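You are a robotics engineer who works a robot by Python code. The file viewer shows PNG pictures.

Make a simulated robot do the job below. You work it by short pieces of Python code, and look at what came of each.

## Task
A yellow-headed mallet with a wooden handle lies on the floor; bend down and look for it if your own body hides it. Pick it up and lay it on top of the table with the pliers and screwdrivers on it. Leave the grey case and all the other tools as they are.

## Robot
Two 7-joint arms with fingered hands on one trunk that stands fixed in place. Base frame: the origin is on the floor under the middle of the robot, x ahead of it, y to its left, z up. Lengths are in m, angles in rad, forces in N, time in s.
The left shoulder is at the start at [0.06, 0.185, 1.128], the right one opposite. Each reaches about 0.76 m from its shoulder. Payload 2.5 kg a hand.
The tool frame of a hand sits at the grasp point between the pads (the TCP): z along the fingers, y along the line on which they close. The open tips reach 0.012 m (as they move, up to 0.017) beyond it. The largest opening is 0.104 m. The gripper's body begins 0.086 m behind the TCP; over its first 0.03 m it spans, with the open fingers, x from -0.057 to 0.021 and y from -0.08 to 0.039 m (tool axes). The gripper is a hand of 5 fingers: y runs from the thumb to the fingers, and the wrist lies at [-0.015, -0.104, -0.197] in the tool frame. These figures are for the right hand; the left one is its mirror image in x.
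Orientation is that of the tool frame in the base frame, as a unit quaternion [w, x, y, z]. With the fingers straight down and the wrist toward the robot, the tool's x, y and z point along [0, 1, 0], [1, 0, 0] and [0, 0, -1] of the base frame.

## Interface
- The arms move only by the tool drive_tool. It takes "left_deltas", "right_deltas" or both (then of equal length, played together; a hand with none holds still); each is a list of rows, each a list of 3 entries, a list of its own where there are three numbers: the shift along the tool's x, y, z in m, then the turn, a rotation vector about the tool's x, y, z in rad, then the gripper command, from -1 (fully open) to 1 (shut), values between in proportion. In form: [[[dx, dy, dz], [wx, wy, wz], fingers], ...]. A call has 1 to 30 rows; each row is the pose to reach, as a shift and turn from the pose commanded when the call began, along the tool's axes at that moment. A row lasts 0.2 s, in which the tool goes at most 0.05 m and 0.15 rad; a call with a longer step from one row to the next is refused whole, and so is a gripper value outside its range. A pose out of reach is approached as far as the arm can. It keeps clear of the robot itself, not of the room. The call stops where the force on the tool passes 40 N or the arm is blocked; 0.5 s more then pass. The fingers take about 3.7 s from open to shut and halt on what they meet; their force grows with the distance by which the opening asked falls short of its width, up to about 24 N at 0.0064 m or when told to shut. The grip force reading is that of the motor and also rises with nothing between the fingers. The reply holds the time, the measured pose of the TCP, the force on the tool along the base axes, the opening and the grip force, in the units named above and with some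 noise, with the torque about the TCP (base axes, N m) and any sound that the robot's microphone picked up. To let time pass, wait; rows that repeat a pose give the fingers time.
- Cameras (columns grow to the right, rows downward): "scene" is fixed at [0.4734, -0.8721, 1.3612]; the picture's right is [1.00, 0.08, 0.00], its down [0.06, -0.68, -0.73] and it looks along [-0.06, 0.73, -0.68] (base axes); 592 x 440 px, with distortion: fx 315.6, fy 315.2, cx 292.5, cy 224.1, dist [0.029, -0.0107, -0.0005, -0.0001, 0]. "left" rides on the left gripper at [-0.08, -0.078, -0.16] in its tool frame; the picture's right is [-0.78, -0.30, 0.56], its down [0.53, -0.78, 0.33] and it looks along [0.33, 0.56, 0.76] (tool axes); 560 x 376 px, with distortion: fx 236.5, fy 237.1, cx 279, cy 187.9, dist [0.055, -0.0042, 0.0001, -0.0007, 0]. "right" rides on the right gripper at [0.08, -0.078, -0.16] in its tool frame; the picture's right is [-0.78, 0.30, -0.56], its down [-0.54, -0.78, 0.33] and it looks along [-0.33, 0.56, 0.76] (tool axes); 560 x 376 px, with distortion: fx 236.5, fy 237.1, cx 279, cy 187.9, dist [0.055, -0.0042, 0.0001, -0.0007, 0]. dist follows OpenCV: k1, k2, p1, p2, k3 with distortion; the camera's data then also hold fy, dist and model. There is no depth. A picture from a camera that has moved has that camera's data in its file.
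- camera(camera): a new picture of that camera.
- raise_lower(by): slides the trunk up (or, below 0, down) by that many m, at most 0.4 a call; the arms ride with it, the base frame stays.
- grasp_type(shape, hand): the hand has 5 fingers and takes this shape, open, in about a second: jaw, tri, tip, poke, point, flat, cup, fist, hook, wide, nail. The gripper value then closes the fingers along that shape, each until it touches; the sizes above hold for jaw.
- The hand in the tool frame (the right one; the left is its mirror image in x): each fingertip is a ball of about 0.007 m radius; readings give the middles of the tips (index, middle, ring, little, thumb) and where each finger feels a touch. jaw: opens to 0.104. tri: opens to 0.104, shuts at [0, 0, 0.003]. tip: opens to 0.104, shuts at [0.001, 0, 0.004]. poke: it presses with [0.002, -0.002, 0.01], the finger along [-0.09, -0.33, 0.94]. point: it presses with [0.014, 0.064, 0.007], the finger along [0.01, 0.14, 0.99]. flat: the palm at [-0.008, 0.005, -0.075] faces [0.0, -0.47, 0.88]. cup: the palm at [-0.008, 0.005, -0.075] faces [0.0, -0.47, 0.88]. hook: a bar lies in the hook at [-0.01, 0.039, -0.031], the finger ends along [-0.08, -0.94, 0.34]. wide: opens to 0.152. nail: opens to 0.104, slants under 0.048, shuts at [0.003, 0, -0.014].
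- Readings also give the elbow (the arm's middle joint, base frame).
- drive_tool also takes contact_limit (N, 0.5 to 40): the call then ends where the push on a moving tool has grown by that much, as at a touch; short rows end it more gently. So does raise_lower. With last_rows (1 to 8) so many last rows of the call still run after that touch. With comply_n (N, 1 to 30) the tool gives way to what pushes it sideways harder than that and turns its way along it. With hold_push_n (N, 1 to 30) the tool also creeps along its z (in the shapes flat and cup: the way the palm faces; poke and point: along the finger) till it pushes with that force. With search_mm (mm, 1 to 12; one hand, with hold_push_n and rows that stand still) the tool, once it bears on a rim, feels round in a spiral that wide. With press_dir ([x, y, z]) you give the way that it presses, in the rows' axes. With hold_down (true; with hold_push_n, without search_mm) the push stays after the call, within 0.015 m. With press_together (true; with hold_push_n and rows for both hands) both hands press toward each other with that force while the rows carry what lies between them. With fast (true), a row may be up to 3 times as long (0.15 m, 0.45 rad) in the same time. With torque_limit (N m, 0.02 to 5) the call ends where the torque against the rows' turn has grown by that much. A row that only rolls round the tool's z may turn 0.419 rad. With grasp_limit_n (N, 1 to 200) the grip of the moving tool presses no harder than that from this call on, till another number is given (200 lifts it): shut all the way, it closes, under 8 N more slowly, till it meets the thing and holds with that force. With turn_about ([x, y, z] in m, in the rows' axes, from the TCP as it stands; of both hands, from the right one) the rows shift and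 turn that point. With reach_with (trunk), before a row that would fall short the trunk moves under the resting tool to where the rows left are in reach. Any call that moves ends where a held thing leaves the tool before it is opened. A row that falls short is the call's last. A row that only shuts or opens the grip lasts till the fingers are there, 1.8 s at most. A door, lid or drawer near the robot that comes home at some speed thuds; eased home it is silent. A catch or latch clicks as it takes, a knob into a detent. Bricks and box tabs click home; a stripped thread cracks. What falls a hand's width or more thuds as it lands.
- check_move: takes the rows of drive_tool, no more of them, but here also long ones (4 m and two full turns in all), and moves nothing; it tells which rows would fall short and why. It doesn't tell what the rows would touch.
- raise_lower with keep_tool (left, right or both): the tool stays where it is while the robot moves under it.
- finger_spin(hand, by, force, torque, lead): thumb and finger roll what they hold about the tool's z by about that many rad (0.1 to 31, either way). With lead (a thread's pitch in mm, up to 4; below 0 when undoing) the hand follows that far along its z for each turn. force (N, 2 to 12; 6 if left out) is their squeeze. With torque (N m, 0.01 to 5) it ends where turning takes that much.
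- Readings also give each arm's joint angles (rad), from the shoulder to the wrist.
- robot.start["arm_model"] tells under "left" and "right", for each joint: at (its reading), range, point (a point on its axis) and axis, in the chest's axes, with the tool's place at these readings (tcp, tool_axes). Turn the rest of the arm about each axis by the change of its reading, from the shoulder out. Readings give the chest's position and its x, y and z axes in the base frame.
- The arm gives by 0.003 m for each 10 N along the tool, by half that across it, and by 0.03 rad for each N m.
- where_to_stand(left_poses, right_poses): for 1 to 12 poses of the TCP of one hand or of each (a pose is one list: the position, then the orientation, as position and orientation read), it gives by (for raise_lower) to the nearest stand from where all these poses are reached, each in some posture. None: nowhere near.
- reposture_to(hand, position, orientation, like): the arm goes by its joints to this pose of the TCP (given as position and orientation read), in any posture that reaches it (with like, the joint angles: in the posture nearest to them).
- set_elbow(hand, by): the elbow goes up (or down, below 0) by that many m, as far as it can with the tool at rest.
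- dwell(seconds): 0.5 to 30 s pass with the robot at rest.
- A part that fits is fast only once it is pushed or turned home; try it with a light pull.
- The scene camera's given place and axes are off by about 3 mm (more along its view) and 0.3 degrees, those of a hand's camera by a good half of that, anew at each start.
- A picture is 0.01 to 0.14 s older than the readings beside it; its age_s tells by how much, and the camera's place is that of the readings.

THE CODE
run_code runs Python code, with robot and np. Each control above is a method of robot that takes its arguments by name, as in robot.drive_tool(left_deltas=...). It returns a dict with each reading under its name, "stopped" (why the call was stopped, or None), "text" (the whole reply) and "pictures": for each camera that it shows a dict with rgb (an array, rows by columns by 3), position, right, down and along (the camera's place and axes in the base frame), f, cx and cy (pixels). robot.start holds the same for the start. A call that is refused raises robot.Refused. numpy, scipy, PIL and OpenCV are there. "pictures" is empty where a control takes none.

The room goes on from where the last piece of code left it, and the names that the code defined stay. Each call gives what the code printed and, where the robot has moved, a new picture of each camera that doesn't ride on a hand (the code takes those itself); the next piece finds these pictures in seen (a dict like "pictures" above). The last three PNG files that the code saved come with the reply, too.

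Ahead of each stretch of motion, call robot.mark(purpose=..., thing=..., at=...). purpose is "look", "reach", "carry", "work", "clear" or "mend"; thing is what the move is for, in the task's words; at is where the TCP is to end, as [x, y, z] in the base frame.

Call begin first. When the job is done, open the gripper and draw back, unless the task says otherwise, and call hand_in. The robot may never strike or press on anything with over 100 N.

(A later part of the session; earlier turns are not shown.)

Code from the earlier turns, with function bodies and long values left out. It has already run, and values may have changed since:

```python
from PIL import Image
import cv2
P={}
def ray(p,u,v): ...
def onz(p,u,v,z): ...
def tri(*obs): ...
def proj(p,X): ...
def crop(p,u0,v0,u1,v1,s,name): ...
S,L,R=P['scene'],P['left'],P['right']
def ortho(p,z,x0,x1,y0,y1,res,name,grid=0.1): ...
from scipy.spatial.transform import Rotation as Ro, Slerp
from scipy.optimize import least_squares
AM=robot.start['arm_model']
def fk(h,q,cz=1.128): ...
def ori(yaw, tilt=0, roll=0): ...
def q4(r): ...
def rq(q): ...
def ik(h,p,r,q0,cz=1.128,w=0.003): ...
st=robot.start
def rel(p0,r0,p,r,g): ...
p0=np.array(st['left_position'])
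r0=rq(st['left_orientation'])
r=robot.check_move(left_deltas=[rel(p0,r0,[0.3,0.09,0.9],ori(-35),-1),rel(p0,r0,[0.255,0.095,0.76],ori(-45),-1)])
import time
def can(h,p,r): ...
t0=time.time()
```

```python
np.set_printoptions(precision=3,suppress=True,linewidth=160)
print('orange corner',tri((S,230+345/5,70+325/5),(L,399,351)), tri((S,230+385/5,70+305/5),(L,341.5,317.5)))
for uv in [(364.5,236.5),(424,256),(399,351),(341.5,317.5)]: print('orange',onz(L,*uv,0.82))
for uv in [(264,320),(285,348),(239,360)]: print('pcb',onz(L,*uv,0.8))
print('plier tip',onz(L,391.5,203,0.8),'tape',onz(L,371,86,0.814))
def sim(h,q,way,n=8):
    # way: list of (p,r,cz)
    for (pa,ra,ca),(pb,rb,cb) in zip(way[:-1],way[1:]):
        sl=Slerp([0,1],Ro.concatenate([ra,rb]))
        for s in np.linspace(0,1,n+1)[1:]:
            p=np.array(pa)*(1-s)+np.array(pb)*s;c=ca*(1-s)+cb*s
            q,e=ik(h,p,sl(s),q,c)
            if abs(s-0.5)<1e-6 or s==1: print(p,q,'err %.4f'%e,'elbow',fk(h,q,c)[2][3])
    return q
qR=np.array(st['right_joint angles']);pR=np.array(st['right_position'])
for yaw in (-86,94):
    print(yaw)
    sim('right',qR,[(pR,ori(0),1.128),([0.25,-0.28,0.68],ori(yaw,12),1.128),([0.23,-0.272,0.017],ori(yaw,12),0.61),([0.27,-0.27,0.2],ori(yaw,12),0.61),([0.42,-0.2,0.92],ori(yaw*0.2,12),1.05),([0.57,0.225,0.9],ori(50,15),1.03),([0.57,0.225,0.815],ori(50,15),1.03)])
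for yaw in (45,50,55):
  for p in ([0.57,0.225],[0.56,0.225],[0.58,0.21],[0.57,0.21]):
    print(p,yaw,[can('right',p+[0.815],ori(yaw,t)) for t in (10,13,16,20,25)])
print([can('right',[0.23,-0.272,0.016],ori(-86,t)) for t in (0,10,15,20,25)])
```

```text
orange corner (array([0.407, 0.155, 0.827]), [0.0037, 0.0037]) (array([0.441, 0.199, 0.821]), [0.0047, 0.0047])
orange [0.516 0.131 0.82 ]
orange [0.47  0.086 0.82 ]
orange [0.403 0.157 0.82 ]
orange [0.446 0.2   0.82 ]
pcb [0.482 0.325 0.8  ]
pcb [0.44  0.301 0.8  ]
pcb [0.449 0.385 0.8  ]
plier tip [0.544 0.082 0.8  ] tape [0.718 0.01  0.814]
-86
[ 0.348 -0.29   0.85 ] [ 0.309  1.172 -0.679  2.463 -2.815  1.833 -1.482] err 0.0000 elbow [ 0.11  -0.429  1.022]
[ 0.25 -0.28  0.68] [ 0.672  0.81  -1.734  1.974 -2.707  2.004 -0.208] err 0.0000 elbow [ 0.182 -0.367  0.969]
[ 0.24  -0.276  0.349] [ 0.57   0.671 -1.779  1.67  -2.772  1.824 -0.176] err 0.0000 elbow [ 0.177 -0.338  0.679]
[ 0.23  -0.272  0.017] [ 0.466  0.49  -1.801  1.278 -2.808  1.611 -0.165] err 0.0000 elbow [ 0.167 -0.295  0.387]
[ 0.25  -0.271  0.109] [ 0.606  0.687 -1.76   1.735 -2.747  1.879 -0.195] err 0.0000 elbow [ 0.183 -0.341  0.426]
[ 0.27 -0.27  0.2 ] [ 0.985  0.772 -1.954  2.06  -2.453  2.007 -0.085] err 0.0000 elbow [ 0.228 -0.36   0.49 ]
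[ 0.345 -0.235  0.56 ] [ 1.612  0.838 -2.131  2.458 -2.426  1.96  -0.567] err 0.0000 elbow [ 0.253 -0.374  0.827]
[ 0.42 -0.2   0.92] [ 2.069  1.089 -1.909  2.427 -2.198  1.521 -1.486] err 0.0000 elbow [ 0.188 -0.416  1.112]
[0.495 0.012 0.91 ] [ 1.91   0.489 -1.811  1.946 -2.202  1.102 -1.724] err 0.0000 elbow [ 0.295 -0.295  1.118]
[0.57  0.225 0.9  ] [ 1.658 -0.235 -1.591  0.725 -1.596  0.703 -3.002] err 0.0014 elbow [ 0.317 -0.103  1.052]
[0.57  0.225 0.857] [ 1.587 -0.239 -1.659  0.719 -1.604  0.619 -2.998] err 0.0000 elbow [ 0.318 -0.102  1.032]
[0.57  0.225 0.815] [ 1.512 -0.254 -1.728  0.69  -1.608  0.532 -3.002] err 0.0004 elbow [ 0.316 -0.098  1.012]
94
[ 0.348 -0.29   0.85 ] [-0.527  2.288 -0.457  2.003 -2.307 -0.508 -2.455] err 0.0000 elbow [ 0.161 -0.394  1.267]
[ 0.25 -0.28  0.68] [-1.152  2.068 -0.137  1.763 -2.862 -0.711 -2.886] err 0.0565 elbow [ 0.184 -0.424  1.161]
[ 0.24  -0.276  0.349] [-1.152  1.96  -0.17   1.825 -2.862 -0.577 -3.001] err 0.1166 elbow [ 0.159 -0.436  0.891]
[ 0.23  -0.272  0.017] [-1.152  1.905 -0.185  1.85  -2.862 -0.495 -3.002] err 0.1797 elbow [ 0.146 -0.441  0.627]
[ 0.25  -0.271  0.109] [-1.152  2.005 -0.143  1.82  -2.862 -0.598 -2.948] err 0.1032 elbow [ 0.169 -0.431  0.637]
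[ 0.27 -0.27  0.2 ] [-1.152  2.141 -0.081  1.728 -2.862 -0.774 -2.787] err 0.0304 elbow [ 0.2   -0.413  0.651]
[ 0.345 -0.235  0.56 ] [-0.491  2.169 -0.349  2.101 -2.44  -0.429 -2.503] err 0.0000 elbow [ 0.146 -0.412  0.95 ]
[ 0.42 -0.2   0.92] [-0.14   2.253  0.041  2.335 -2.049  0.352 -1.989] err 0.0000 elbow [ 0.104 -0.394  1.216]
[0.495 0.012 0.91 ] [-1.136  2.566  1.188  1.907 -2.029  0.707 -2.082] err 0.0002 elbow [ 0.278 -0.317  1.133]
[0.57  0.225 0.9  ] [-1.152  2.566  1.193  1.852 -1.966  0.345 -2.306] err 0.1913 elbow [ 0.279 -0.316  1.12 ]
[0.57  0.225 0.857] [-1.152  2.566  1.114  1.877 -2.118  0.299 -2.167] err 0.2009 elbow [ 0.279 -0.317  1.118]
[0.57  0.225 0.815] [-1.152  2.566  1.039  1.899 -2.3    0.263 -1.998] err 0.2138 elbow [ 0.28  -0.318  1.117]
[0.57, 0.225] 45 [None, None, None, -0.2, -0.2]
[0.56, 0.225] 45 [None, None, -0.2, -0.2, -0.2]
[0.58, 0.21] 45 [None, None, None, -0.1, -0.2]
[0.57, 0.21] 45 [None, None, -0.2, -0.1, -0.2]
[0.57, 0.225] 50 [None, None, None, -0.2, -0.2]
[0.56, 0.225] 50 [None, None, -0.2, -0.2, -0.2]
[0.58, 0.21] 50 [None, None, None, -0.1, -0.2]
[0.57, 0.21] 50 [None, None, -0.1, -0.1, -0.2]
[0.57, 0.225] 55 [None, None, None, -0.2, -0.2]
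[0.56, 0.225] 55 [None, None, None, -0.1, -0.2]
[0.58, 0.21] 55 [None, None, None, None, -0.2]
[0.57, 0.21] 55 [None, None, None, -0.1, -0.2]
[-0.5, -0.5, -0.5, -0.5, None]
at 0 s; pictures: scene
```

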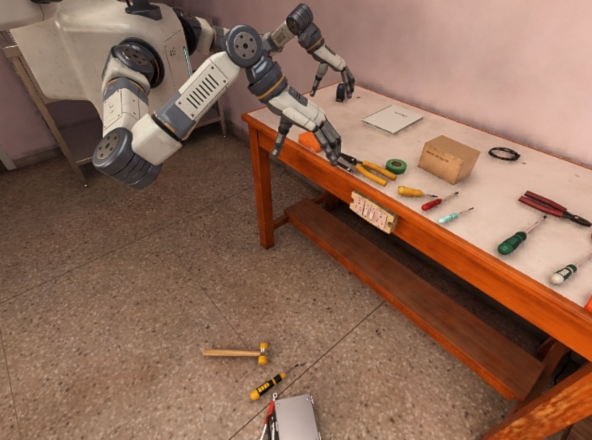

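```python
from scipy.optimize import minimize
C0=np.array([0.15,0.375]);e1=np.array([0.70,-0.714]);e2=np.array([0.714,0.70])
def dtab2(p):
    a=(p[...,:2]-C0)@e1;b=(p[...,:2]-C0)@e2
    return np.hypot(np.minimum(a,0),np.minimum(b,0))-np.maximum(np.minimum(a,b),0)
def spheres(h,q,cz=1.128):
    p,Rm,J=fk(h,q,cz);s=1 if h=='right' else -1
    pts=[(J[1]*(1-t)+J[3]*t,0.06) for t in (0.33,0.66,1)]+[(J[3]*(1-t)+J[5]*t,0.05) for t in (0.25,0.5,0.75,1)]
    for l,r in (([0.006,0.06,0.003],0.012),([-0.045,0.06,-0.01],0.012),([0,-0.06,0],0.012),([-0.015,0.03,-0.08],0.045),([-0.015,-0.04,-0.12],0.045),([0.08,-0.078,-0.16],0.025)):
        pts.append((p+Rm@(np.array(l)*[s,1,1]),r))
    return np.array([a for a,b in pts]),np.array([b for a,b in pts])
qL=np.array(st['left_joint angles']);pL=np.array(st['left_position'])
def pathclear(q):
    m=9
    for s in np.linspace(0,1,21):
        X,r=spheres('left',qL*(1-s)+q*s)
        m=min(m,(np.hypot(np.maximum(dtab2(X),0),np.maximum(X[:,2]-0.825,0))-r).min())
    return m
res=[]
for p,yaw,t in (([0.27,0.07,0.76],-45,5),([0.27,0.07,0.80],-45,10),([0.28,0.07,0.72],-35,10),([0.27,0.09,0.72],-35,10),([0.26,0.11,0.70],-30,10),([0.28,0.08,0.76],-40,20)):
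    for ey in (0.25,0.30,0.35):
        lo,hi=np.array(AM['left']['range']).T;r=ori(yaw,t)
        def f(q):
            a,b,J=fk('left',q);return np.r_[a-p,0.3*(Ro.from_matrix(b)*r.inv()).as_rotvec(),0.1*(J[3][1]-ey)]
        s=least_squares(f,[-0.3,0.4,-0.6,2.0,0.5,-1.2,0.5],bounds=(lo,hi));q=s.x
        X,rr=spheres('left',q)
        print(p,yaw,t,q,'e%.3f'%np.linalg.norm(s.fun[:6]),'elb',X[2],'wr',X[6],'clr %.3f path %.3f'%((dtab2(X)-rr).min(),pathclear(q)))
    print(can('left',p,r))
rR=rq(st['right_orientation'])
way=[([0.33,-0.29,0.80],ori(-35,10)),([0.23,-0.272,0.65],ori(-86,17)),([0.23,-0.272,0.517],ori(-86,17)),([0.25,-0.272,0.64],ori(-86,17)),([0.40,-0.24,0.85],ori(-30,17)),([0.46,-0.17,1.03],ori(0,17)),([0.565,0.222,1.03],ori(48,20)),([0.565,0.222,0.945],ori(48,20))]
rows=[rel(pR,rR,p,r,-1) for p,r in way]
print(robot.check_move(right_deltas=rows)['text'])
```

```text
[0.27, 0.07, 0.76] -45 5 [-0.484  0.259 -0.208  2.414  0.441 -1.213 -0.447] e0.000 elb [-0.045  0.25   0.887] wr [0.195 0.166 0.947] clr 0.064 path -0.007
[0.27, 0.07, 0.76] -45 5 [-0.425  0.463 -0.32   2.414  0.429 -1.121 -0.231] e0.000 elb [-0.023  0.3    0.898] wr [0.195 0.166 0.947] clr 0.064 path -0.012
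[0.27, 0.07, 0.76] -45 5 [-0.308  0.692 -0.491  2.414  0.385 -1.019  0.038] e0.000 elb [0.012 0.35  0.919] wr [0.195 0.166 0.947] clr 0.064 path -0.012
0.0
[0.27, 0.07, 0.8] -45 10 [-0.502  0.253 -0.133  2.513  0.54  -1.233 -0.468] e0.006 elb [-0.049  0.25   0.889] wr [0.188 0.179 0.972] clr 0.060 path 0.011
[0.27, 0.07, 0.8] -45 10 [-0.463  0.457 -0.225  2.513  0.522 -1.125 -0.269] e0.006 elb [-0.032  0.3    0.901] wr [0.188 0.179 0.972] clr 0.060 path -0.003
[0.27, 0.07, 0.8] -45 10 [-0.382  0.683 -0.359  2.513  0.47  -1.008 -0.024] e0.006 elb [-0.002  0.35   0.923] wr [0.188 0.179 0.972] clr 0.060 path -0.012
0.1
[0.28, 0.07, 0.72] -35 10 [-0.586  0.261 -0.246  2.268  0.324 -0.849 -0.344] e0.000 elb [-0.069  0.25   0.899] wr [0.176 0.161 0.896] clr 0.054 path -0.012
[0.28, 0.07, 0.72] -35 10 [-0.514  0.468 -0.383  2.269  0.216 -0.789 -0.048] e0.000 elb [-0.044  0.3    0.906] wr [0.176 0.161 0.896] clr 0.054 path -0.015
[0.28, 0.07, 0.72] -35 10 [-0.367  0.699 -0.599  2.269  0.053 -0.752  0.338] e0.000 elb [-0.001  0.35   0.922] wr [0.176 0.161 0.896] clr 0.054 path -0.030
0.0
[0.27, 0.09, 0.72] -35 10 [-0.659  0.254 -0.148  2.292  0.436 -0.835 -0.458] e0.000 elb [-0.085  0.25   0.909] wr [0.166 0.181 0.896] clr 0.047 path -0.012
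[0.27, 0.09, 0.72] -35 10 [-0.613  0.46  -0.269  2.292  0.327 -0.753 -0.176] e0.000 elb [-0.065  0.3    0.917] wr [0.166 0.181 0.896] clr 0.047 path -0.014
[0.27, 0.09, 0.72] -35 10 [-0.511  0.689 -0.447  2.292  0.15  -0.693  0.197] e0.000 elb [-0.029  0.35   0.933] wr [0.166 0.181 0.896] clr 0.047 path -0.033
0.0
[0.26, 0.11, 0.7] -30 10 [-0.737  0.251 -0.107  2.24   0.437 -0.702 -0.449] e0.000 elb [-0.101  0.25   0.921] wr [0.149 0.192 0.876] clr 0.036 path -0.012
[0.26, 0.11, 0.7] -30 10 [-0.7    0.457 -0.23   2.24   0.272 -0.627 -0.12 ] e0.000 elb [-0.083  0.3    0.929] wr [0.149 0.192 0.876] clr 0.036 path -0.030
[0.26, 0.11, 0.7] -30 10 [-0.61   0.687 -0.407  2.24   0.025 -0.589  0.315] e0.000 elb [-0.048  0.35   0.942] wr [0.149 0.192 0.876] clr 0.036 path -0.045
0.0
[0.28, 0.08, 0.76] -40 20 [-0.696  0.247 -0.056  2.349  0.74  -0.783 -0.721] e0.000 elb [-0.093  0.25   0.914] wr [0.163 0.198 0.91 ] clr 0.052 path 0.002
[0.28, 0.08, 0.76] -40 20 [-0.672  0.452 -0.16   2.349  0.63  -0.648 -0.47 ] e0.000 elb [-0.077  0.3    0.925] wr [0.163 0.198 0.91 ] clr 0.052 path -0.012
[0.28, 0.08, 0.76] -40 20 [-0.609  0.68  -0.304  2.349  0.403 -0.527 -0.09 ] e0.000 elb [-0.047  0.35   0.942] wr [0.163 0.198 0.91 ] clr 0.052 path -0.012
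0.0
right hand would fall short: row 1, 2, 3, 4 (row 1: joint 4, 5 at its end (1 is at the shoulder); short by 0.05 m and 0.122 rad; another posture of the arm reaches the last pose; with reach_with the robot looks for a place from which the rows are in reach)
right fingertips at the last pose, as now bent (base frame): [[0.597, 0.268, 0.962], [0.61, 0.257, 0.961], [0.622, 0.245, 0.965], [0.627, 0.229, 0.982], [0.527, 0.182, 0.923]]
at 0 s; pictures: scene
```

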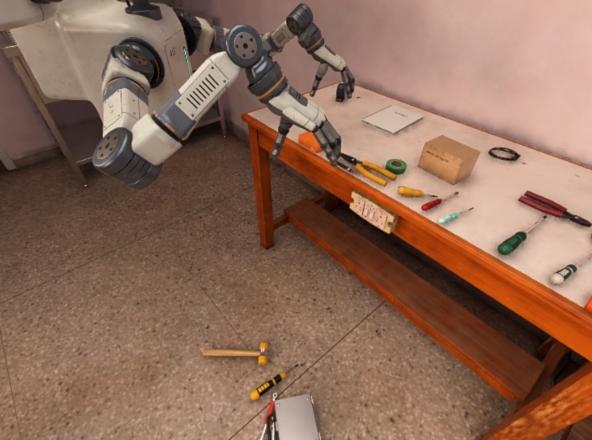

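```python
from scipy.interpolate import CubicSpline, PchipInterpolator
def curve(way,n=None,step=0.04,astep=0.12,ease=True):
    # way: rows of x,y,z,yaw,tilt,roll,grip
    W=np.array(way,float)
    d=np.maximum(np.linalg.norm(np.diff(W[:,:3],axis=0),axis=1)/step,np.radians(np.linalg.norm(np.diff(W[:,3:6],axis=0),axis=1))/astep)
    s=np.r_[0,np.cumsum(d)];f=PchipInterpolator(s,W)
    n=n or int(np.ceil(s[-1]*1.25))
    u=np.linspace(0,1,n+1)[1:]
    if ease: u=u-0.25*np.sin(2*np.pi*u)/(2*np.pi)
    return f(u*s[-1])
def mkrows(p0,r0,Cv): return [rel(np.array(p0),r0,c[:3],ori(*c[3:6]),np.clip(c[6],-1,1)) for c in Cv]
def simc(h,q,Cv,cz=1.128,show=3):
    m=9
    for i,c in enumerate(Cv):
        q,e=ik(h,c[:3],ori(*c[3:6]),q,cz);X,r=spheres(h,q,cz)
        m=min(m,(np.hypot(np.maximum(dtab2(X),0),np.maximum(X[:,2]-0.825,0))-r).min())
        if show and (i%show==0 or i==len(Cv)-1): print(c[:6],q,'%.3f'%e,X[2])
    print('min clear',m);return q
CL=curve([[*pL,0,0,0,-1],[0.41,0.045,0.92,-22,0,0,-1],[0.32,0.035,0.82,-40,3,0,-1],[0.27,0.07,0.75,-45,5,0,-1]],n=20)
simc('left',qL,CL)
print(robot.check_move(left_deltas=mkrows(pL,r0,CL))['text'])
for tilt,roll in ((17,0),(17,8),(17,-8)):
  print(tilt,roll,ori(-86,tilt,roll).apply([-0.015,-0.104,-0.197]))
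  for q3 in (-1.2,-1.5,-1.8,-2.1,-2.4):
    lo,hi=np.array(AM['right']['range']).T;r=ori(-86,tilt,roll)
    def f(q):
        a,b,J=fk('right',q,0.61);return np.r_[a-[0.23,-0.272,0.017],0.3*(Ro.from_matrix(b)*r.inv()).as_rotvec(),0.1*(q[2]-q3)]
    s=least_squares(f,[0.466,0.49,-1.8,1.278,-2.8,1.6,-0.165]);print(s.x,fk('right',s.x,0.61)[2][3])
```

```text
[ 0.497  0.146  0.966 -2.062  0.     0.   ] [ 1.079  0.702 -0.799  1.925  0.811 -1.677  0.81 ] 0.000 [0.256 0.348 1.038]
[ 0.469  0.098  0.956 -8.81   0.     0.   ] [ 1.059  0.635 -0.849  2.028  0.797 -1.698  0.848] 0.000 [0.264 0.333 1.029]
[  0.432   0.056   0.935 -17.129   0.      0.   ] [ 1.005  0.587 -0.916  2.141  0.765 -1.68   0.864] 0.000 [0.264 0.321 1.013]
[  0.387   0.041   0.9   -27.071   0.349   0.   ] [ 0.886  0.648 -0.979  2.29   0.721 -1.575  0.817] 0.000 [0.241 0.335 0.994]
[  0.339   0.036   0.844 -37.093   2.229   0.   ] [ 0.685  0.773 -1.096  2.401  0.547 -1.34   0.733] 0.000 [0.197 0.361 0.974]
[  0.303   0.04    0.797 -42.132   3.658   0.   ] [ 0.512  0.876 -1.195  2.421  0.351 -1.129  0.698] 0.000 [0.158 0.381 0.969]
[  0.277   0.062   0.761 -44.592   4.69    0.   ] [ 0.369  1.01  -1.242  2.397  0.197 -0.903  0.698] 0.000 [0.124 0.404 0.981]
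[  0.27   0.07   0.75 -45.     5.     0.  ] [ 0.323  1.047 -1.25   2.38   0.144 -0.833  0.711] 0.000 [0.114 0.409 0.986]
min clear 0.046547588264598386
every row is in reach
left fingertips at the last pose, as now bent (base frame): [[0.307, 0.025, 0.753], [0.32, 0.036, 0.752], [0.332, 0.048, 0.756], [0.34, 0.062, 0.774], [0.229, 0.112, 0.744]]
17 0 [-0.026  0.156  0.158]
[ 0.119  0.391 -1.2    1.176 -3.32   1.695 -0.479] [ 0.098 -0.271  0.356]
[ 0.281  0.425 -1.5    1.176 -3.068  1.704 -0.32 ] [ 0.132 -0.278  0.366]
[ 0.445  0.413 -1.8    1.176 -2.82   1.673 -0.166] [ 0.166 -0.276  0.378]
[ 0.602  0.355 -2.1    1.176 -2.573  1.603 -0.02 ] [ 0.198 -0.263  0.391]
[ 0.738  0.25  -2.4    1.176 -2.321  1.492  0.114] [ 0.227 -0.239  0.404]
17 8 [-0.048  0.154  0.154]
[ 0.067  0.405 -1.2    1.199 -3.421  1.664 -0.34 ] [ 0.084 -0.274  0.356]
[ 0.232  0.439 -1.5    1.199 -3.176  1.689 -0.182] [ 0.12  -0.282  0.364]
[ 0.399  0.427 -1.8    1.199 -2.932  1.675 -0.023] [ 0.155 -0.279  0.374]
[ 0.559  0.368 -2.1    1.199 -2.686  1.622  0.132] [ 0.188 -0.266  0.386]
[ 0.698  0.261 -2.4    1.199 -2.433  1.525  0.279] [ 0.219 -0.242  0.398]
17 -8 [-0.004  0.157  0.159]
[ 0.173  0.364 -1.2    1.12  -3.228  1.722 -0.614] [ 0.112 -0.264  0.356]
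[ 0.328  0.397 -1.5    1.12  -2.966  1.715 -0.46 ] [ 0.144 -0.271  0.367]
[ 0.485  0.385 -1.8    1.12  -2.712  1.67  -0.314] [ 0.176 -0.268  0.38 ]
[ 0.635  0.329 -2.1    1.12  -2.46   1.587 -0.181] [ 0.207 -0.256  0.394]
[ 0.765  0.228 -2.4    1.121 -2.205  1.467 -0.066] [ 0.234 -0.233  0.408]
at 0 s; pictures: scene
```

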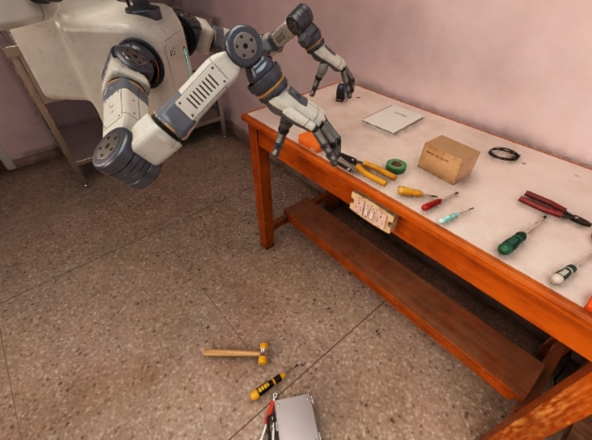

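```python
qg,e=ik('right',np.array([0.235,-0.272,0.58]),ori(-86,17),np.array([0.7,0.45,-2.1,1.5,-2.5,1.7,0]))
print(qg,e)
def ypr(Rm):
    x=Rm[:,0];yaw=np.degrees(np.arctan2(x[1],x[0]))-90
    a=(ori(yaw).inv()*Ro.from_matrix(Rm)).as_euler('YXZ',degrees=True)
    return np.array([(yaw+180)%360-180,-a[1],a[0]])
for s in np.linspace(0,1,7):
    p,Rm,J=fk('right',qR*(1-s)+qg*s);print(p,ypr(Rm))
cands={'a':[[*pR,0,0,0,-1],[0.44,-0.36,0.85,-35,5,0,-0.7],[0.35,-0.33,0.67,-70,12,0,-0.3],[0.235,-0.272,0.58,-86,17,0,-0.1]],
'b':[[*pR,0,0,0,-1],[0.46,-0.26,0.80,-15,5,0,-0.7],[0.38,-0.25,0.63,-50,12,0,-0.3],[0.235,-0.272,0.58,-86,17,0,-0.1]],
'c':[[*pR,0,0,0,-1],[0.44,-0.3,0.85,-45,5,0,-0.7],[0.38,-0.28,0.67,-80,12,0,-0.3],[0.235,-0.272,0.58,-86,17,0,-0.1]]}
for k,w in cands.items():
    Cv=curve(w,n=22);rows=mkrows(pR,rR,Cv)+[rel(pR,rR,[0.225,-0.272,0.517],ori(-86,17),0)]
    print(k,robot.check_move(right_deltas=rows)['text'].split('\n')[0])
```

```text
[ 0.718  0.458 -2.121  1.452 -2.538  1.733  0.026] 2.4846657173803163e-06
[ 0.446 -0.299  1.02 ] [0.03  0.032 0.024]
[ 0.44  -0.262  0.91 ] [-20.388 -16.793   5.068]
[ 0.409 -0.232  0.807] [-40.158 -26.777  -2.39 ]
[ 0.359 -0.217  0.717] [-57.319 -24.505 -13.555]
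[ 0.304 -0.223  0.647] [-73.171 -11.442 -19.09 ]
[ 0.258 -0.245  0.602] [-84.192   4.877 -14.012]
[ 0.235 -0.272  0.58 ] [-86.  17.  -0.]
a every row is in reach
b every row is in reach
c every row is in reach
at 0 s; pictures: scene
```

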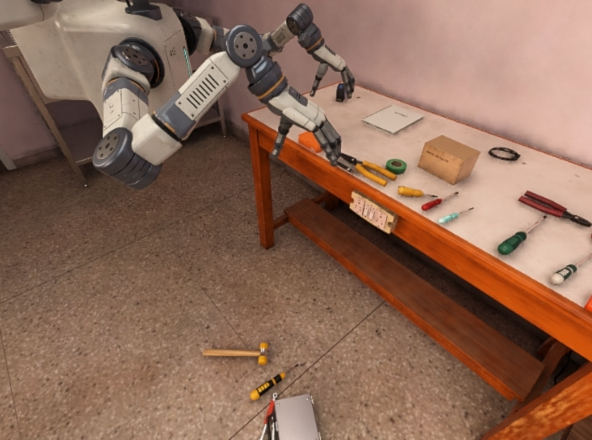

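```python
CR=curve([[*pR,0,0,0,-1],[0.44,-0.3,0.84,-35,5,0,-0.7],[0.365,-0.285,0.665,-70,12,0,-0.3],[0.235,-0.272,0.58,-86,17,0,-0.1]],n=22)
CL=curve([[*pL,0,0,0,-1],[0.41,0.045,0.92,-22,0,0,-1],[0.32,0.04,0.82,-40,3,0,-1],[0.27,0.075,0.75,-45,5,0,-1]],n=22)
rl,rr=mkrows(pL,r0,CL),mkrows(pR,rR,CR)
c=robot.check_move(left_deltas=rl,right_deltas=rr)['text'];print(c)
simc('right',qR,CR,show=0);simc('left',qL,CL,show=0)
if c.startswith('every'):
    robot.mark(purpose='reach',thing='yellow-headed mallet',at=[0.235,-0.272,0.58])
    s=robot.drive_tool(left_deltas=rl,right_deltas=rr);print(s['text'])
def snap(*cs):
    for c in cs:
        p=robot.camera(camera=c)['pictures'][c];P[c]=p
        Image.fromarray(p['rgb']).resize((p['rgb'].shape[1]*2,p['rgb'].shape[0]*2),Image.LANCZOS).save(c+'.png')
    return [P[c] for c in cs]
L1,R1=snap('left','right')
```

```text
every row is in reach
left fingertips at the last pose, as now bent (base frame): [[0.307, 0.03, 0.753], [0.32, 0.041, 0.752], [0.332, 0.053, 0.756], [0.34, 0.067, 0.774], [0.229, 0.117, 0.744]]
right fingertips at the last pose, as now bent (base frame): [[0.245, -0.328, 0.594], [0.228, -0.33, 0.593], [0.211, -0.33, 0.597], [0.196, -0.324, 0.614], [0.231, -0.217, 0.56]]
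min clear 0.16196783968998182
min clear 0.04385217625399859
clock: 4.9
left_position: [0.2699, 0.0767, 0.7501]
left_orientation: [0.038, 0.923, 0.382, 0.016]
left_force: [0.2, -0.3, -0.3]
left_wrist_torque: [0.0, -0.03, -0.03]
left_gripper_width: 0.1039
left_grip_force: 0.1
left_shape: jaw
left_fingertips: [[-0.0066, 0.0575, 0.0028], [0.0108, 0.0592, 0.0037], [0.0277, 0.0601, 0.0005], [0.0432, 0.0571, -0.0187], [-0.0002, -0.0583, 0.0009]]
left_joint angles: [0.29, 1.065, -1.211, 2.382, 0.164, -0.822, 0.686]
left_elbow: [0.1067, 0.4119, 0.9875]
right_position: [0.2342, -0.2723, 0.5792]
right_orientation: [0.148, 0.988, 0.036, 0.006]
right_force: [0.0, -0.1, -0.1]
right_wrist_torque: [0.02, -0.02, 0.04]
right_gripper_width: 0.058
right_grip_force: 0.1
right_shape: jaw
right_fingertips: [[0.0059, 0.0347, 0.0035], [-0.0114, 0.0362, 0.0037], [-0.0272, 0.037, 0.0002], [-0.0428, 0.0381, -0.0125], [0.0, -0.0359, 0.0033]]
right_joint angles: [0.705, 0.466, -2.105, 1.452, -2.555, 1.738, 0.016]
right_elbow: [0.2147, -0.2922, 0.9314]
left joints allow a turn about the tool's z of: [4.887, -0.873]
right joints allow a turn about the tool's z of: [4.538, -0.698]
trunk travel left (down, up): [-0.523, 0.417]
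chest position: [0.0002, -0.0005, 1.1282]
chest axes: [[1.0, 0.0, 0.0], [0.0, 1.0, 0.0], [0.0, 0.0, 1.0]]
at 5 s; pictures: scene, left.png, right.png
```

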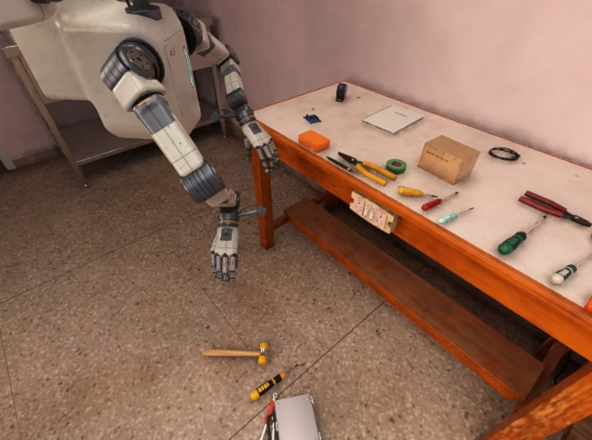

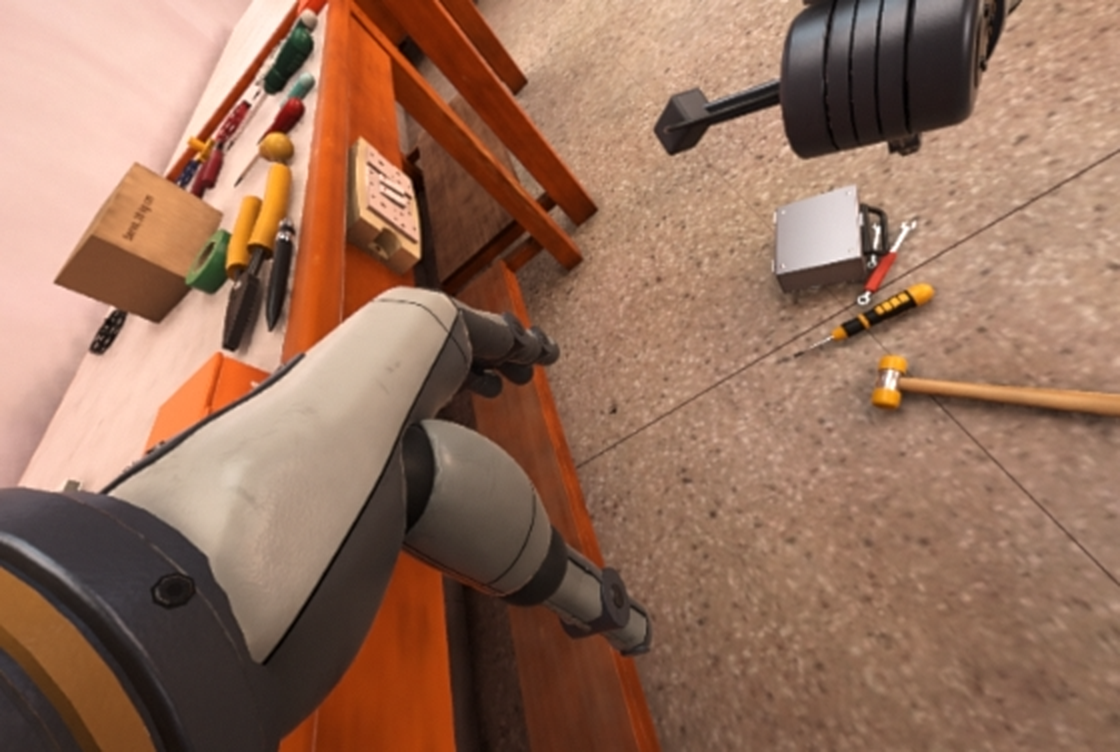

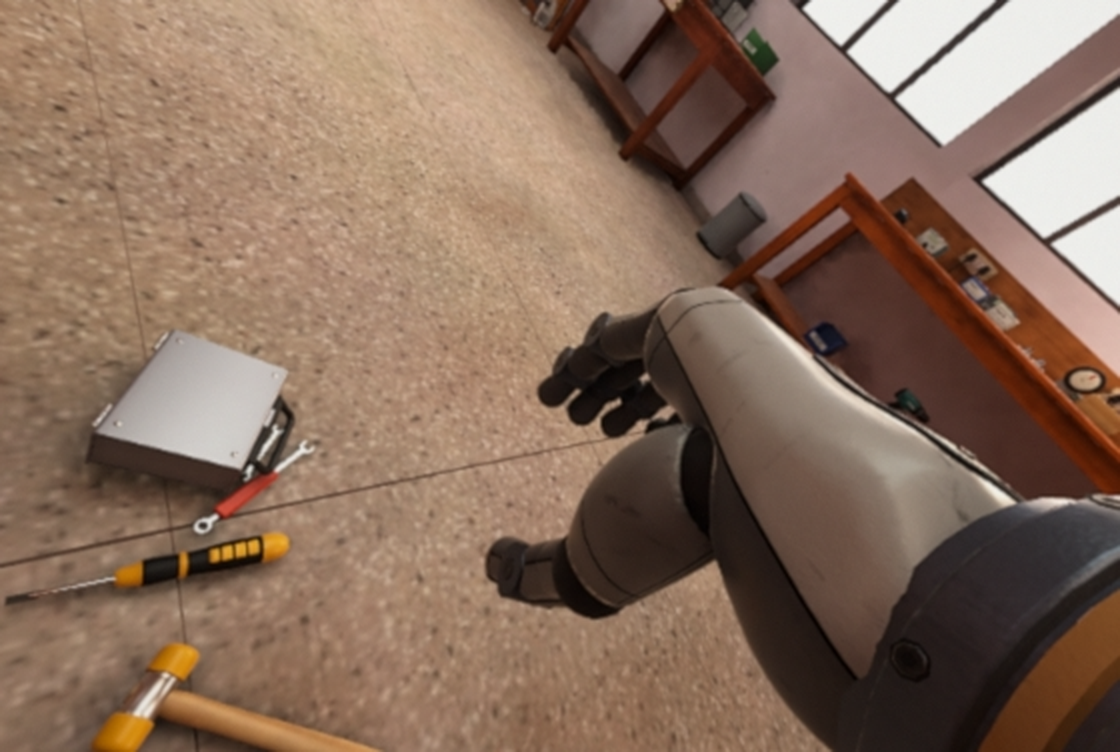

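```python
S1=seen['scene']
print('corner',onz(S1,241.5,116.5,0.785),onz(S1,247,113.5,0.795))
robot.mark(purpose='reach',thing='yellow-headed mallet',at=[0.235,-0.272,0.58])
s=robot.set_elbow(hand='left',by=-0.09);print(s['text'])
X,r=spheres('left',np.array(s['left_joint angles']));print(np.c_[X,dtab2(X)-r])
ortho(S1,0.795,0.1,0.9,-0.2,0.7,0.001,'a.png')
```

```text
corner [0.156 0.374 0.785] [0.179 0.383 0.795]
clock: 6.7
left_position: [0.2701, 0.0769, 0.7504]
left_orientation: [0.036, 0.923, 0.383, 0.015]
left_force: [0.4, -0.6, -0.3]
left_wrist_torque: [-0.01, 0.0, -0.01]
left_gripper_width: 0.1039
left_grip_force: 0.0
left_shape: jaw
left_fingertips: [[-0.0066, 0.0575, 0.0028], [0.0108, 0.0592, 0.0037], [0.0277, 0.0601, 0.0005], [0.0432, 0.0571, -0.0187], [-0.0002, -0.0583, 0.0009]]
left_joint angles: [-0.414, 0.545, -0.351, 2.382, 0.435, -1.051, -0.173]
left_elbow: [-0.0155, 0.3179, 0.9073]
right_position: [0.2347, -0.2721, 0.5792]
right_orientation: [0.147, 0.989, 0.036, 0.005]
right_force: [0.1, 0.9, 0.3]
right_wrist_torque: [0.0, 0.0, 0.0]
right_gripper_width: 0.0578
right_grip_force: 0.0
right_shape: jaw
right_fingertips: [[0.0061, 0.0359, 0.0038], [-0.0114, 0.0362, 0.0037], [-0.0272, 0.037, 0.0002], [-0.0428, 0.0381, -0.0125], [0.0005, -0.0369, 0.0029]]
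right_joint angles: [0.705, 0.464, -2.103, 1.45, -2.555, 1.735, 0.014]
right_elbow: [0.2147, -0.2922, 0.9314]
trunk travel left (down, up): [-0.523, 0.417]
chest position: [0.0003, -0.0004, 1.1286]
chest axes: [[1.0, 0.0, -0.0001], [0.0, 1.0, -0.0001], [0.0001, 0.0001, 1.0]]
[[ 0.035  0.229  1.055  0.124]
 [ 0.009  0.273  0.981  0.114]
 [-0.017  0.319  0.906  0.116]
 [ 0.036  0.282  0.914  0.097]
 [ 0.089  0.245  0.922  0.084]
 [ 0.142  0.208  0.93   0.072]
 [ 0.196  0.172  0.938  0.06 ]
 [ 0.308  0.03   0.751  0.117]
 [ 0.343  0.067  0.764  0.066]
 [ 0.227  0.119  0.745  0.112]
 [ 0.297  0.07   0.832  0.063]
 [ 0.245  0.122  0.866  0.064]
 [ 0.149  0.084  0.903  0.18 ]]
at 7 s; pictures: scene, a.png
```

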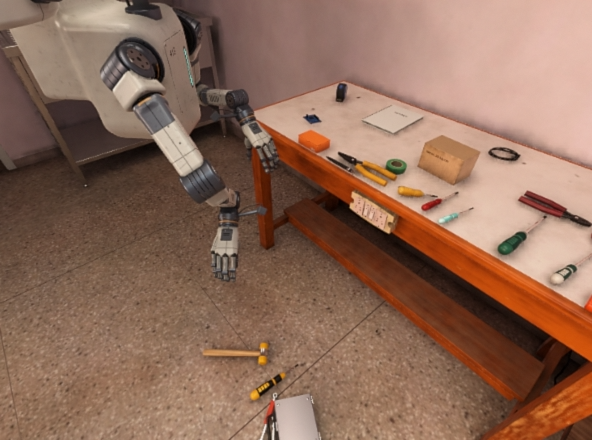

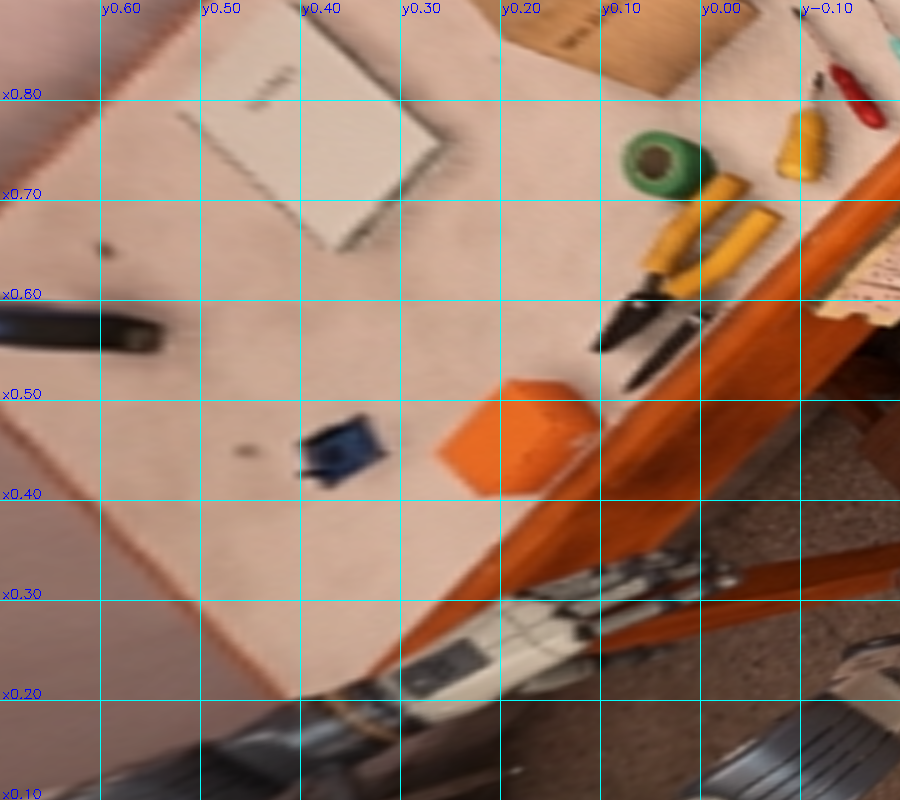

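```python
robot.mark(purpose='reach',thing='yellow-headed mallet',at=[0.235,-0.272,0.18])
s=robot.raise_lower(by=-0.4);print(s['text'])
L2,R2=snap('left','right')
ortho(R2,0.016,0.0,0.45,-0.48,-0.15,0.0005,'a.png',grid=0.05)
```

```text
clock: 12.2
left_position: [0.2698, 0.0753, 0.3506]
left_orientation: [0.036, 0.923, 0.383, 0.015]
left_force: [-0.3, -0.4, -0.3]
left_wrist_torque: [-0.01, 0.0, -0.01]
left_gripper_width: 0.1039
left_grip_force: 0.0
left_shape: jaw
left_fingertips: [[-0.0066, 0.0575, 0.0028], [0.0108, 0.0592, 0.0037], [0.0277, 0.0601, 0.0005], [0.0432, 0.0571, -0.0187], [-0.0002, -0.0583, 0.0009]]
left_joint angles: [-0.415, 0.536, -0.344, 2.386, 0.438, -1.059, -0.182]
left_elbow: [-0.0198, 0.3182, 0.5024]
right_position: [0.2341, -0.2729, 0.1819]
right_orientation: [0.148, 0.988, 0.035, 0.004]
right_force: [-0.1, 0.4, -0.4]
right_wrist_torque: [0.02, 0.01, 0.01]
right_gripper_width: 0.0578
right_grip_force: 0.0
right_shape: jaw
right_fingertips: [[0.0061, 0.0359, 0.0038], [-0.0114, 0.0362, 0.0037], [-0.0272, 0.037, 0.0002], [-0.0428, 0.0381, -0.0125], [0.0005, -0.0369, 0.0029]]
right_joint angles: [0.709, 0.466, -2.105, 1.457, -2.552, 1.74, 0.016]
right_elbow: [0.2139, -0.2924, 0.5342]
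trunk travel left (down, up): [-0.123, 0.817]
chest position: [0.0, -0.0006, 0.729]
chest axes: [[1.0, 0.0, 0.0], [0.0, 1.0, 0.0], [0.0, 0.0, 1.0]]
at 12 s; pictures: scene, left.png, right.png, a.png
```

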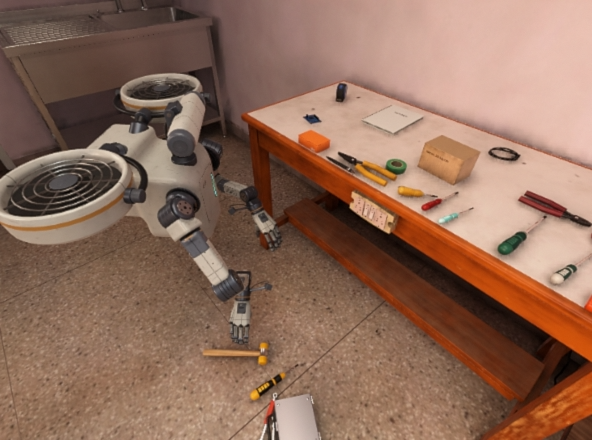

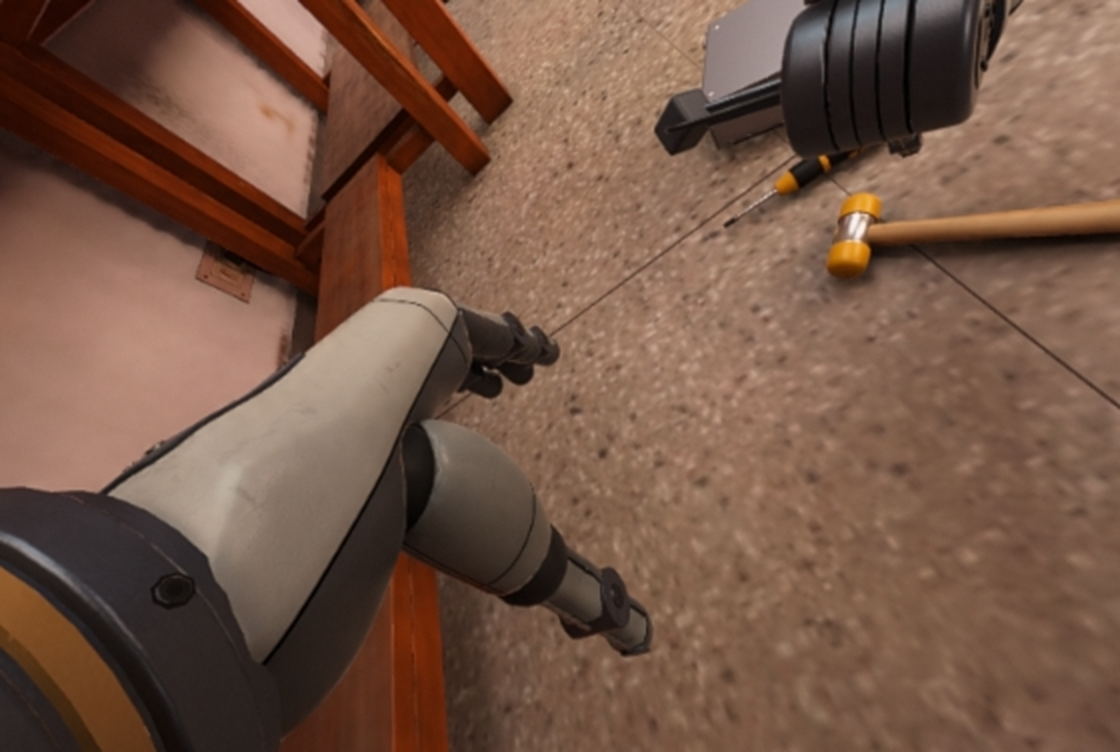

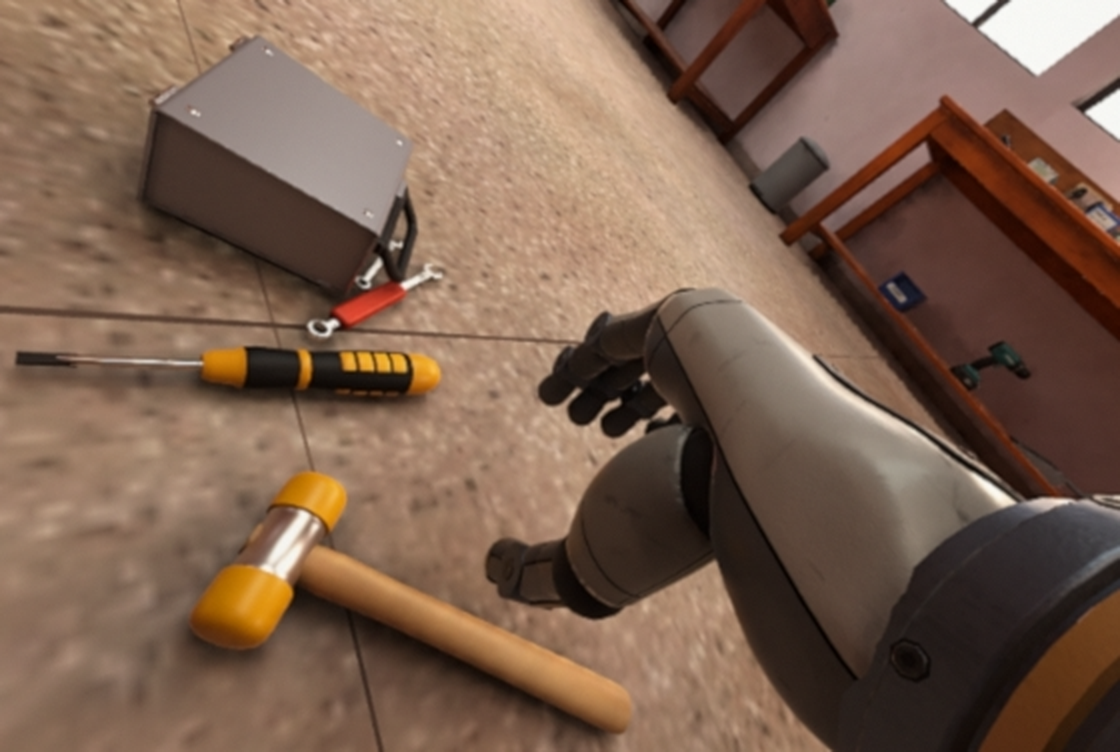

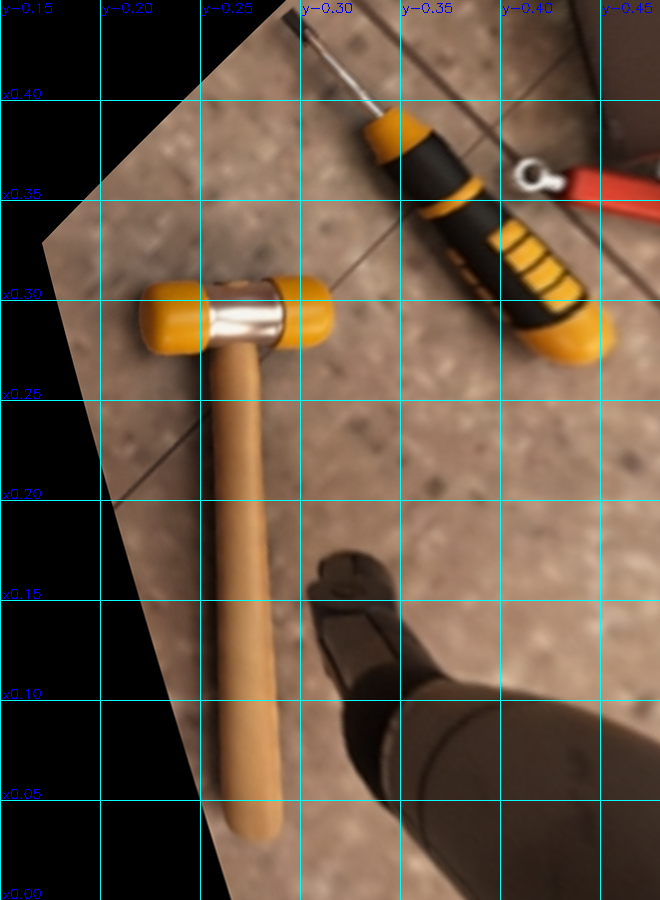

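```python
S2=seen['scene']
for z in (0.8,0.85,0.9,0.95): print(z,onz(S2,62,181,z),onz(S2,161,87,z),onz(S2,203,87,z))
print('head',tri((R2,140,273),(L2,427,115),(L1,445,191),(R1,75,347),(S,263,353.8)))
print('neck',tri((R2,154,283),(L2,435.5,117),(L1,450.5,192),(R1,82.5,351.5)))
p1=np.array(s['right_position']);r1=rq(s['right_orientation']);cz=0.729
for tgt in ([0.555,0.232],[0.56,0.222],[0.55,0.222]):
  for t in (12,14,16,18):
    Cv=curve([[*p1,-86,17,0,1],[0.365,-0.285,cz-0.46,-70,12,0,1],[0.44,-0.27,cz-0.27,-35,12,0,1],[0.48,-0.15,cz-0.11,0,12,0,1],[0.53,0.07,cz-0.10,32,12,0,1],[*tgt,cz-0.14,48,t,0,1]],n=29)
    rows=mkrows(p1,r1,Cv)+[rel(p1,r1,[*tgt,cz-0.19],ori(48,t),1)]
    print(tgt,t,robot.check_move(right_deltas=rows)['text'].split('\n')[0])
```

```text
0.8 [-0.28  -0.146  0.8  ] [-0.278  0.621  0.8  ] [-0.081  0.641  0.8  ]
0.85 [-0.213 -0.211  0.85 ] [-0.211  0.488  0.85 ] [-0.032  0.506  0.85 ]
0.9 [-0.146 -0.276  0.9  ] [-0.144  0.355  0.9  ] [0.017 0.371 0.9  ]
0.95 [-0.078 -0.34   0.95 ] [-0.077  0.222  0.95 ] [0.067 0.237 0.95 ]
head (array([ 0.293, -0.27 ,  0.016]), [0.002, 0.0062, 0.004, 0.003, 0.0029])
neck (array([ 0.275, -0.265,  0.02 ]), [0.0015, 0.0028, 0.0015, 0.003])
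[0.555, 0.232] 12 every row is in reach
[0.555, 0.232] 14 every row is in reach
[0.555, 0.232] 16 every row is in reach
[0.555, 0.232] 18 every row is in reach
[0.56, 0.222] 12 every row is in reach
[0.56, 0.222] 14 every row is in reach
[0.56, 0.222] 16 every row is in reach
[0.56, 0.222] 18 every row is in reach
[0.55, 0.222] 12 every row is in reach
[0.55, 0.222] 14 every row is in reach
[0.55, 0.222] 16 every row is in reach
[0.55, 0.222] 18 every row is in reach
at 12 s; pictures: scene
```

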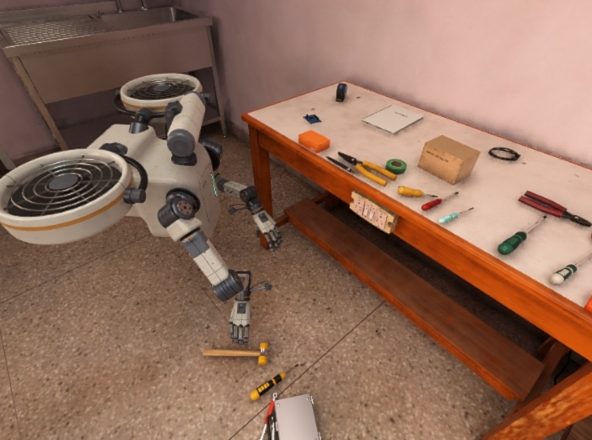

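```python
G=np.array([0.243,-0.2685,0.0195])
robot.mark(purpose='reach',thing='yellow-headed mallet',at=G.tolist())
s=robot.raise_lower(by=-0.1);print(s['stopped'],s['right_position'],s['left_position'])
def cur(s): return np.array(s['right_position']),rq(s['right_orientation'])
def show(s):
    print('stopped',s['stopped']);print('\n'.join(l for l in s['text'].split('\n') if not l.startswith('left') and not l.startswith('chest axes')));print(ypr(cur(s)[1].as_matrix()))
p1,r1=cur(s)
Cv=curve([[*p1,*ypr(r1.as_matrix()),-0.1],[G[0],G[1],0.045,-87.5,12,0,0.05],[G[0],G[1],0.03,-87.5,12,0,0.1]],n=5)
s=robot.drive_tool(right_deltas=mkrows(p1,r1,Cv));show(s)
L3,R3=snap('left','right')
ortho(R3,0.017,0.15,0.35,-0.36,-0.18,0.00025,'a.png',grid=0.02)
```

```text
None [0.2357, -0.2716, 0.0814] [0.2701, 0.0752, 0.2509]
stopped None
clock: 15.4
right_position: [0.2417, -0.2692, 0.0301]
right_orientation: [0.105, 0.994, 0.023, 0.005]
right_force: [-0.8, 0.8, 0.9]
right_wrist_torque: [-0.02, -0.03, 0.0]
right_gripper_width: 0.0471
right_grip_force: 0.0
right_shape: jaw
right_fingertips: [[0.0064, 0.0302, 0.0034], [-0.0109, 0.0303, 0.0049], [-0.0265, 0.0311, 0.001], [-0.0428, 0.0332, -0.0122], [0.0, -0.031, 0.0034]]
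right_joint angles: [0.634, 0.391, -2.08, 1.196, -2.559, 1.511, -0.044]
right_elbow: [0.2039, -0.2729, 0.4139]
right joints allow a turn about the tool's z of: [4.712, -0.698]
trunk travel left (down, up): [-0.023, 0.917]
chest position: [-0.0007, -0.0004, 0.6277]
[-87.318  12.067   0.293]
at 15 s; pictures: scene, left.png, right.png, a.png
```

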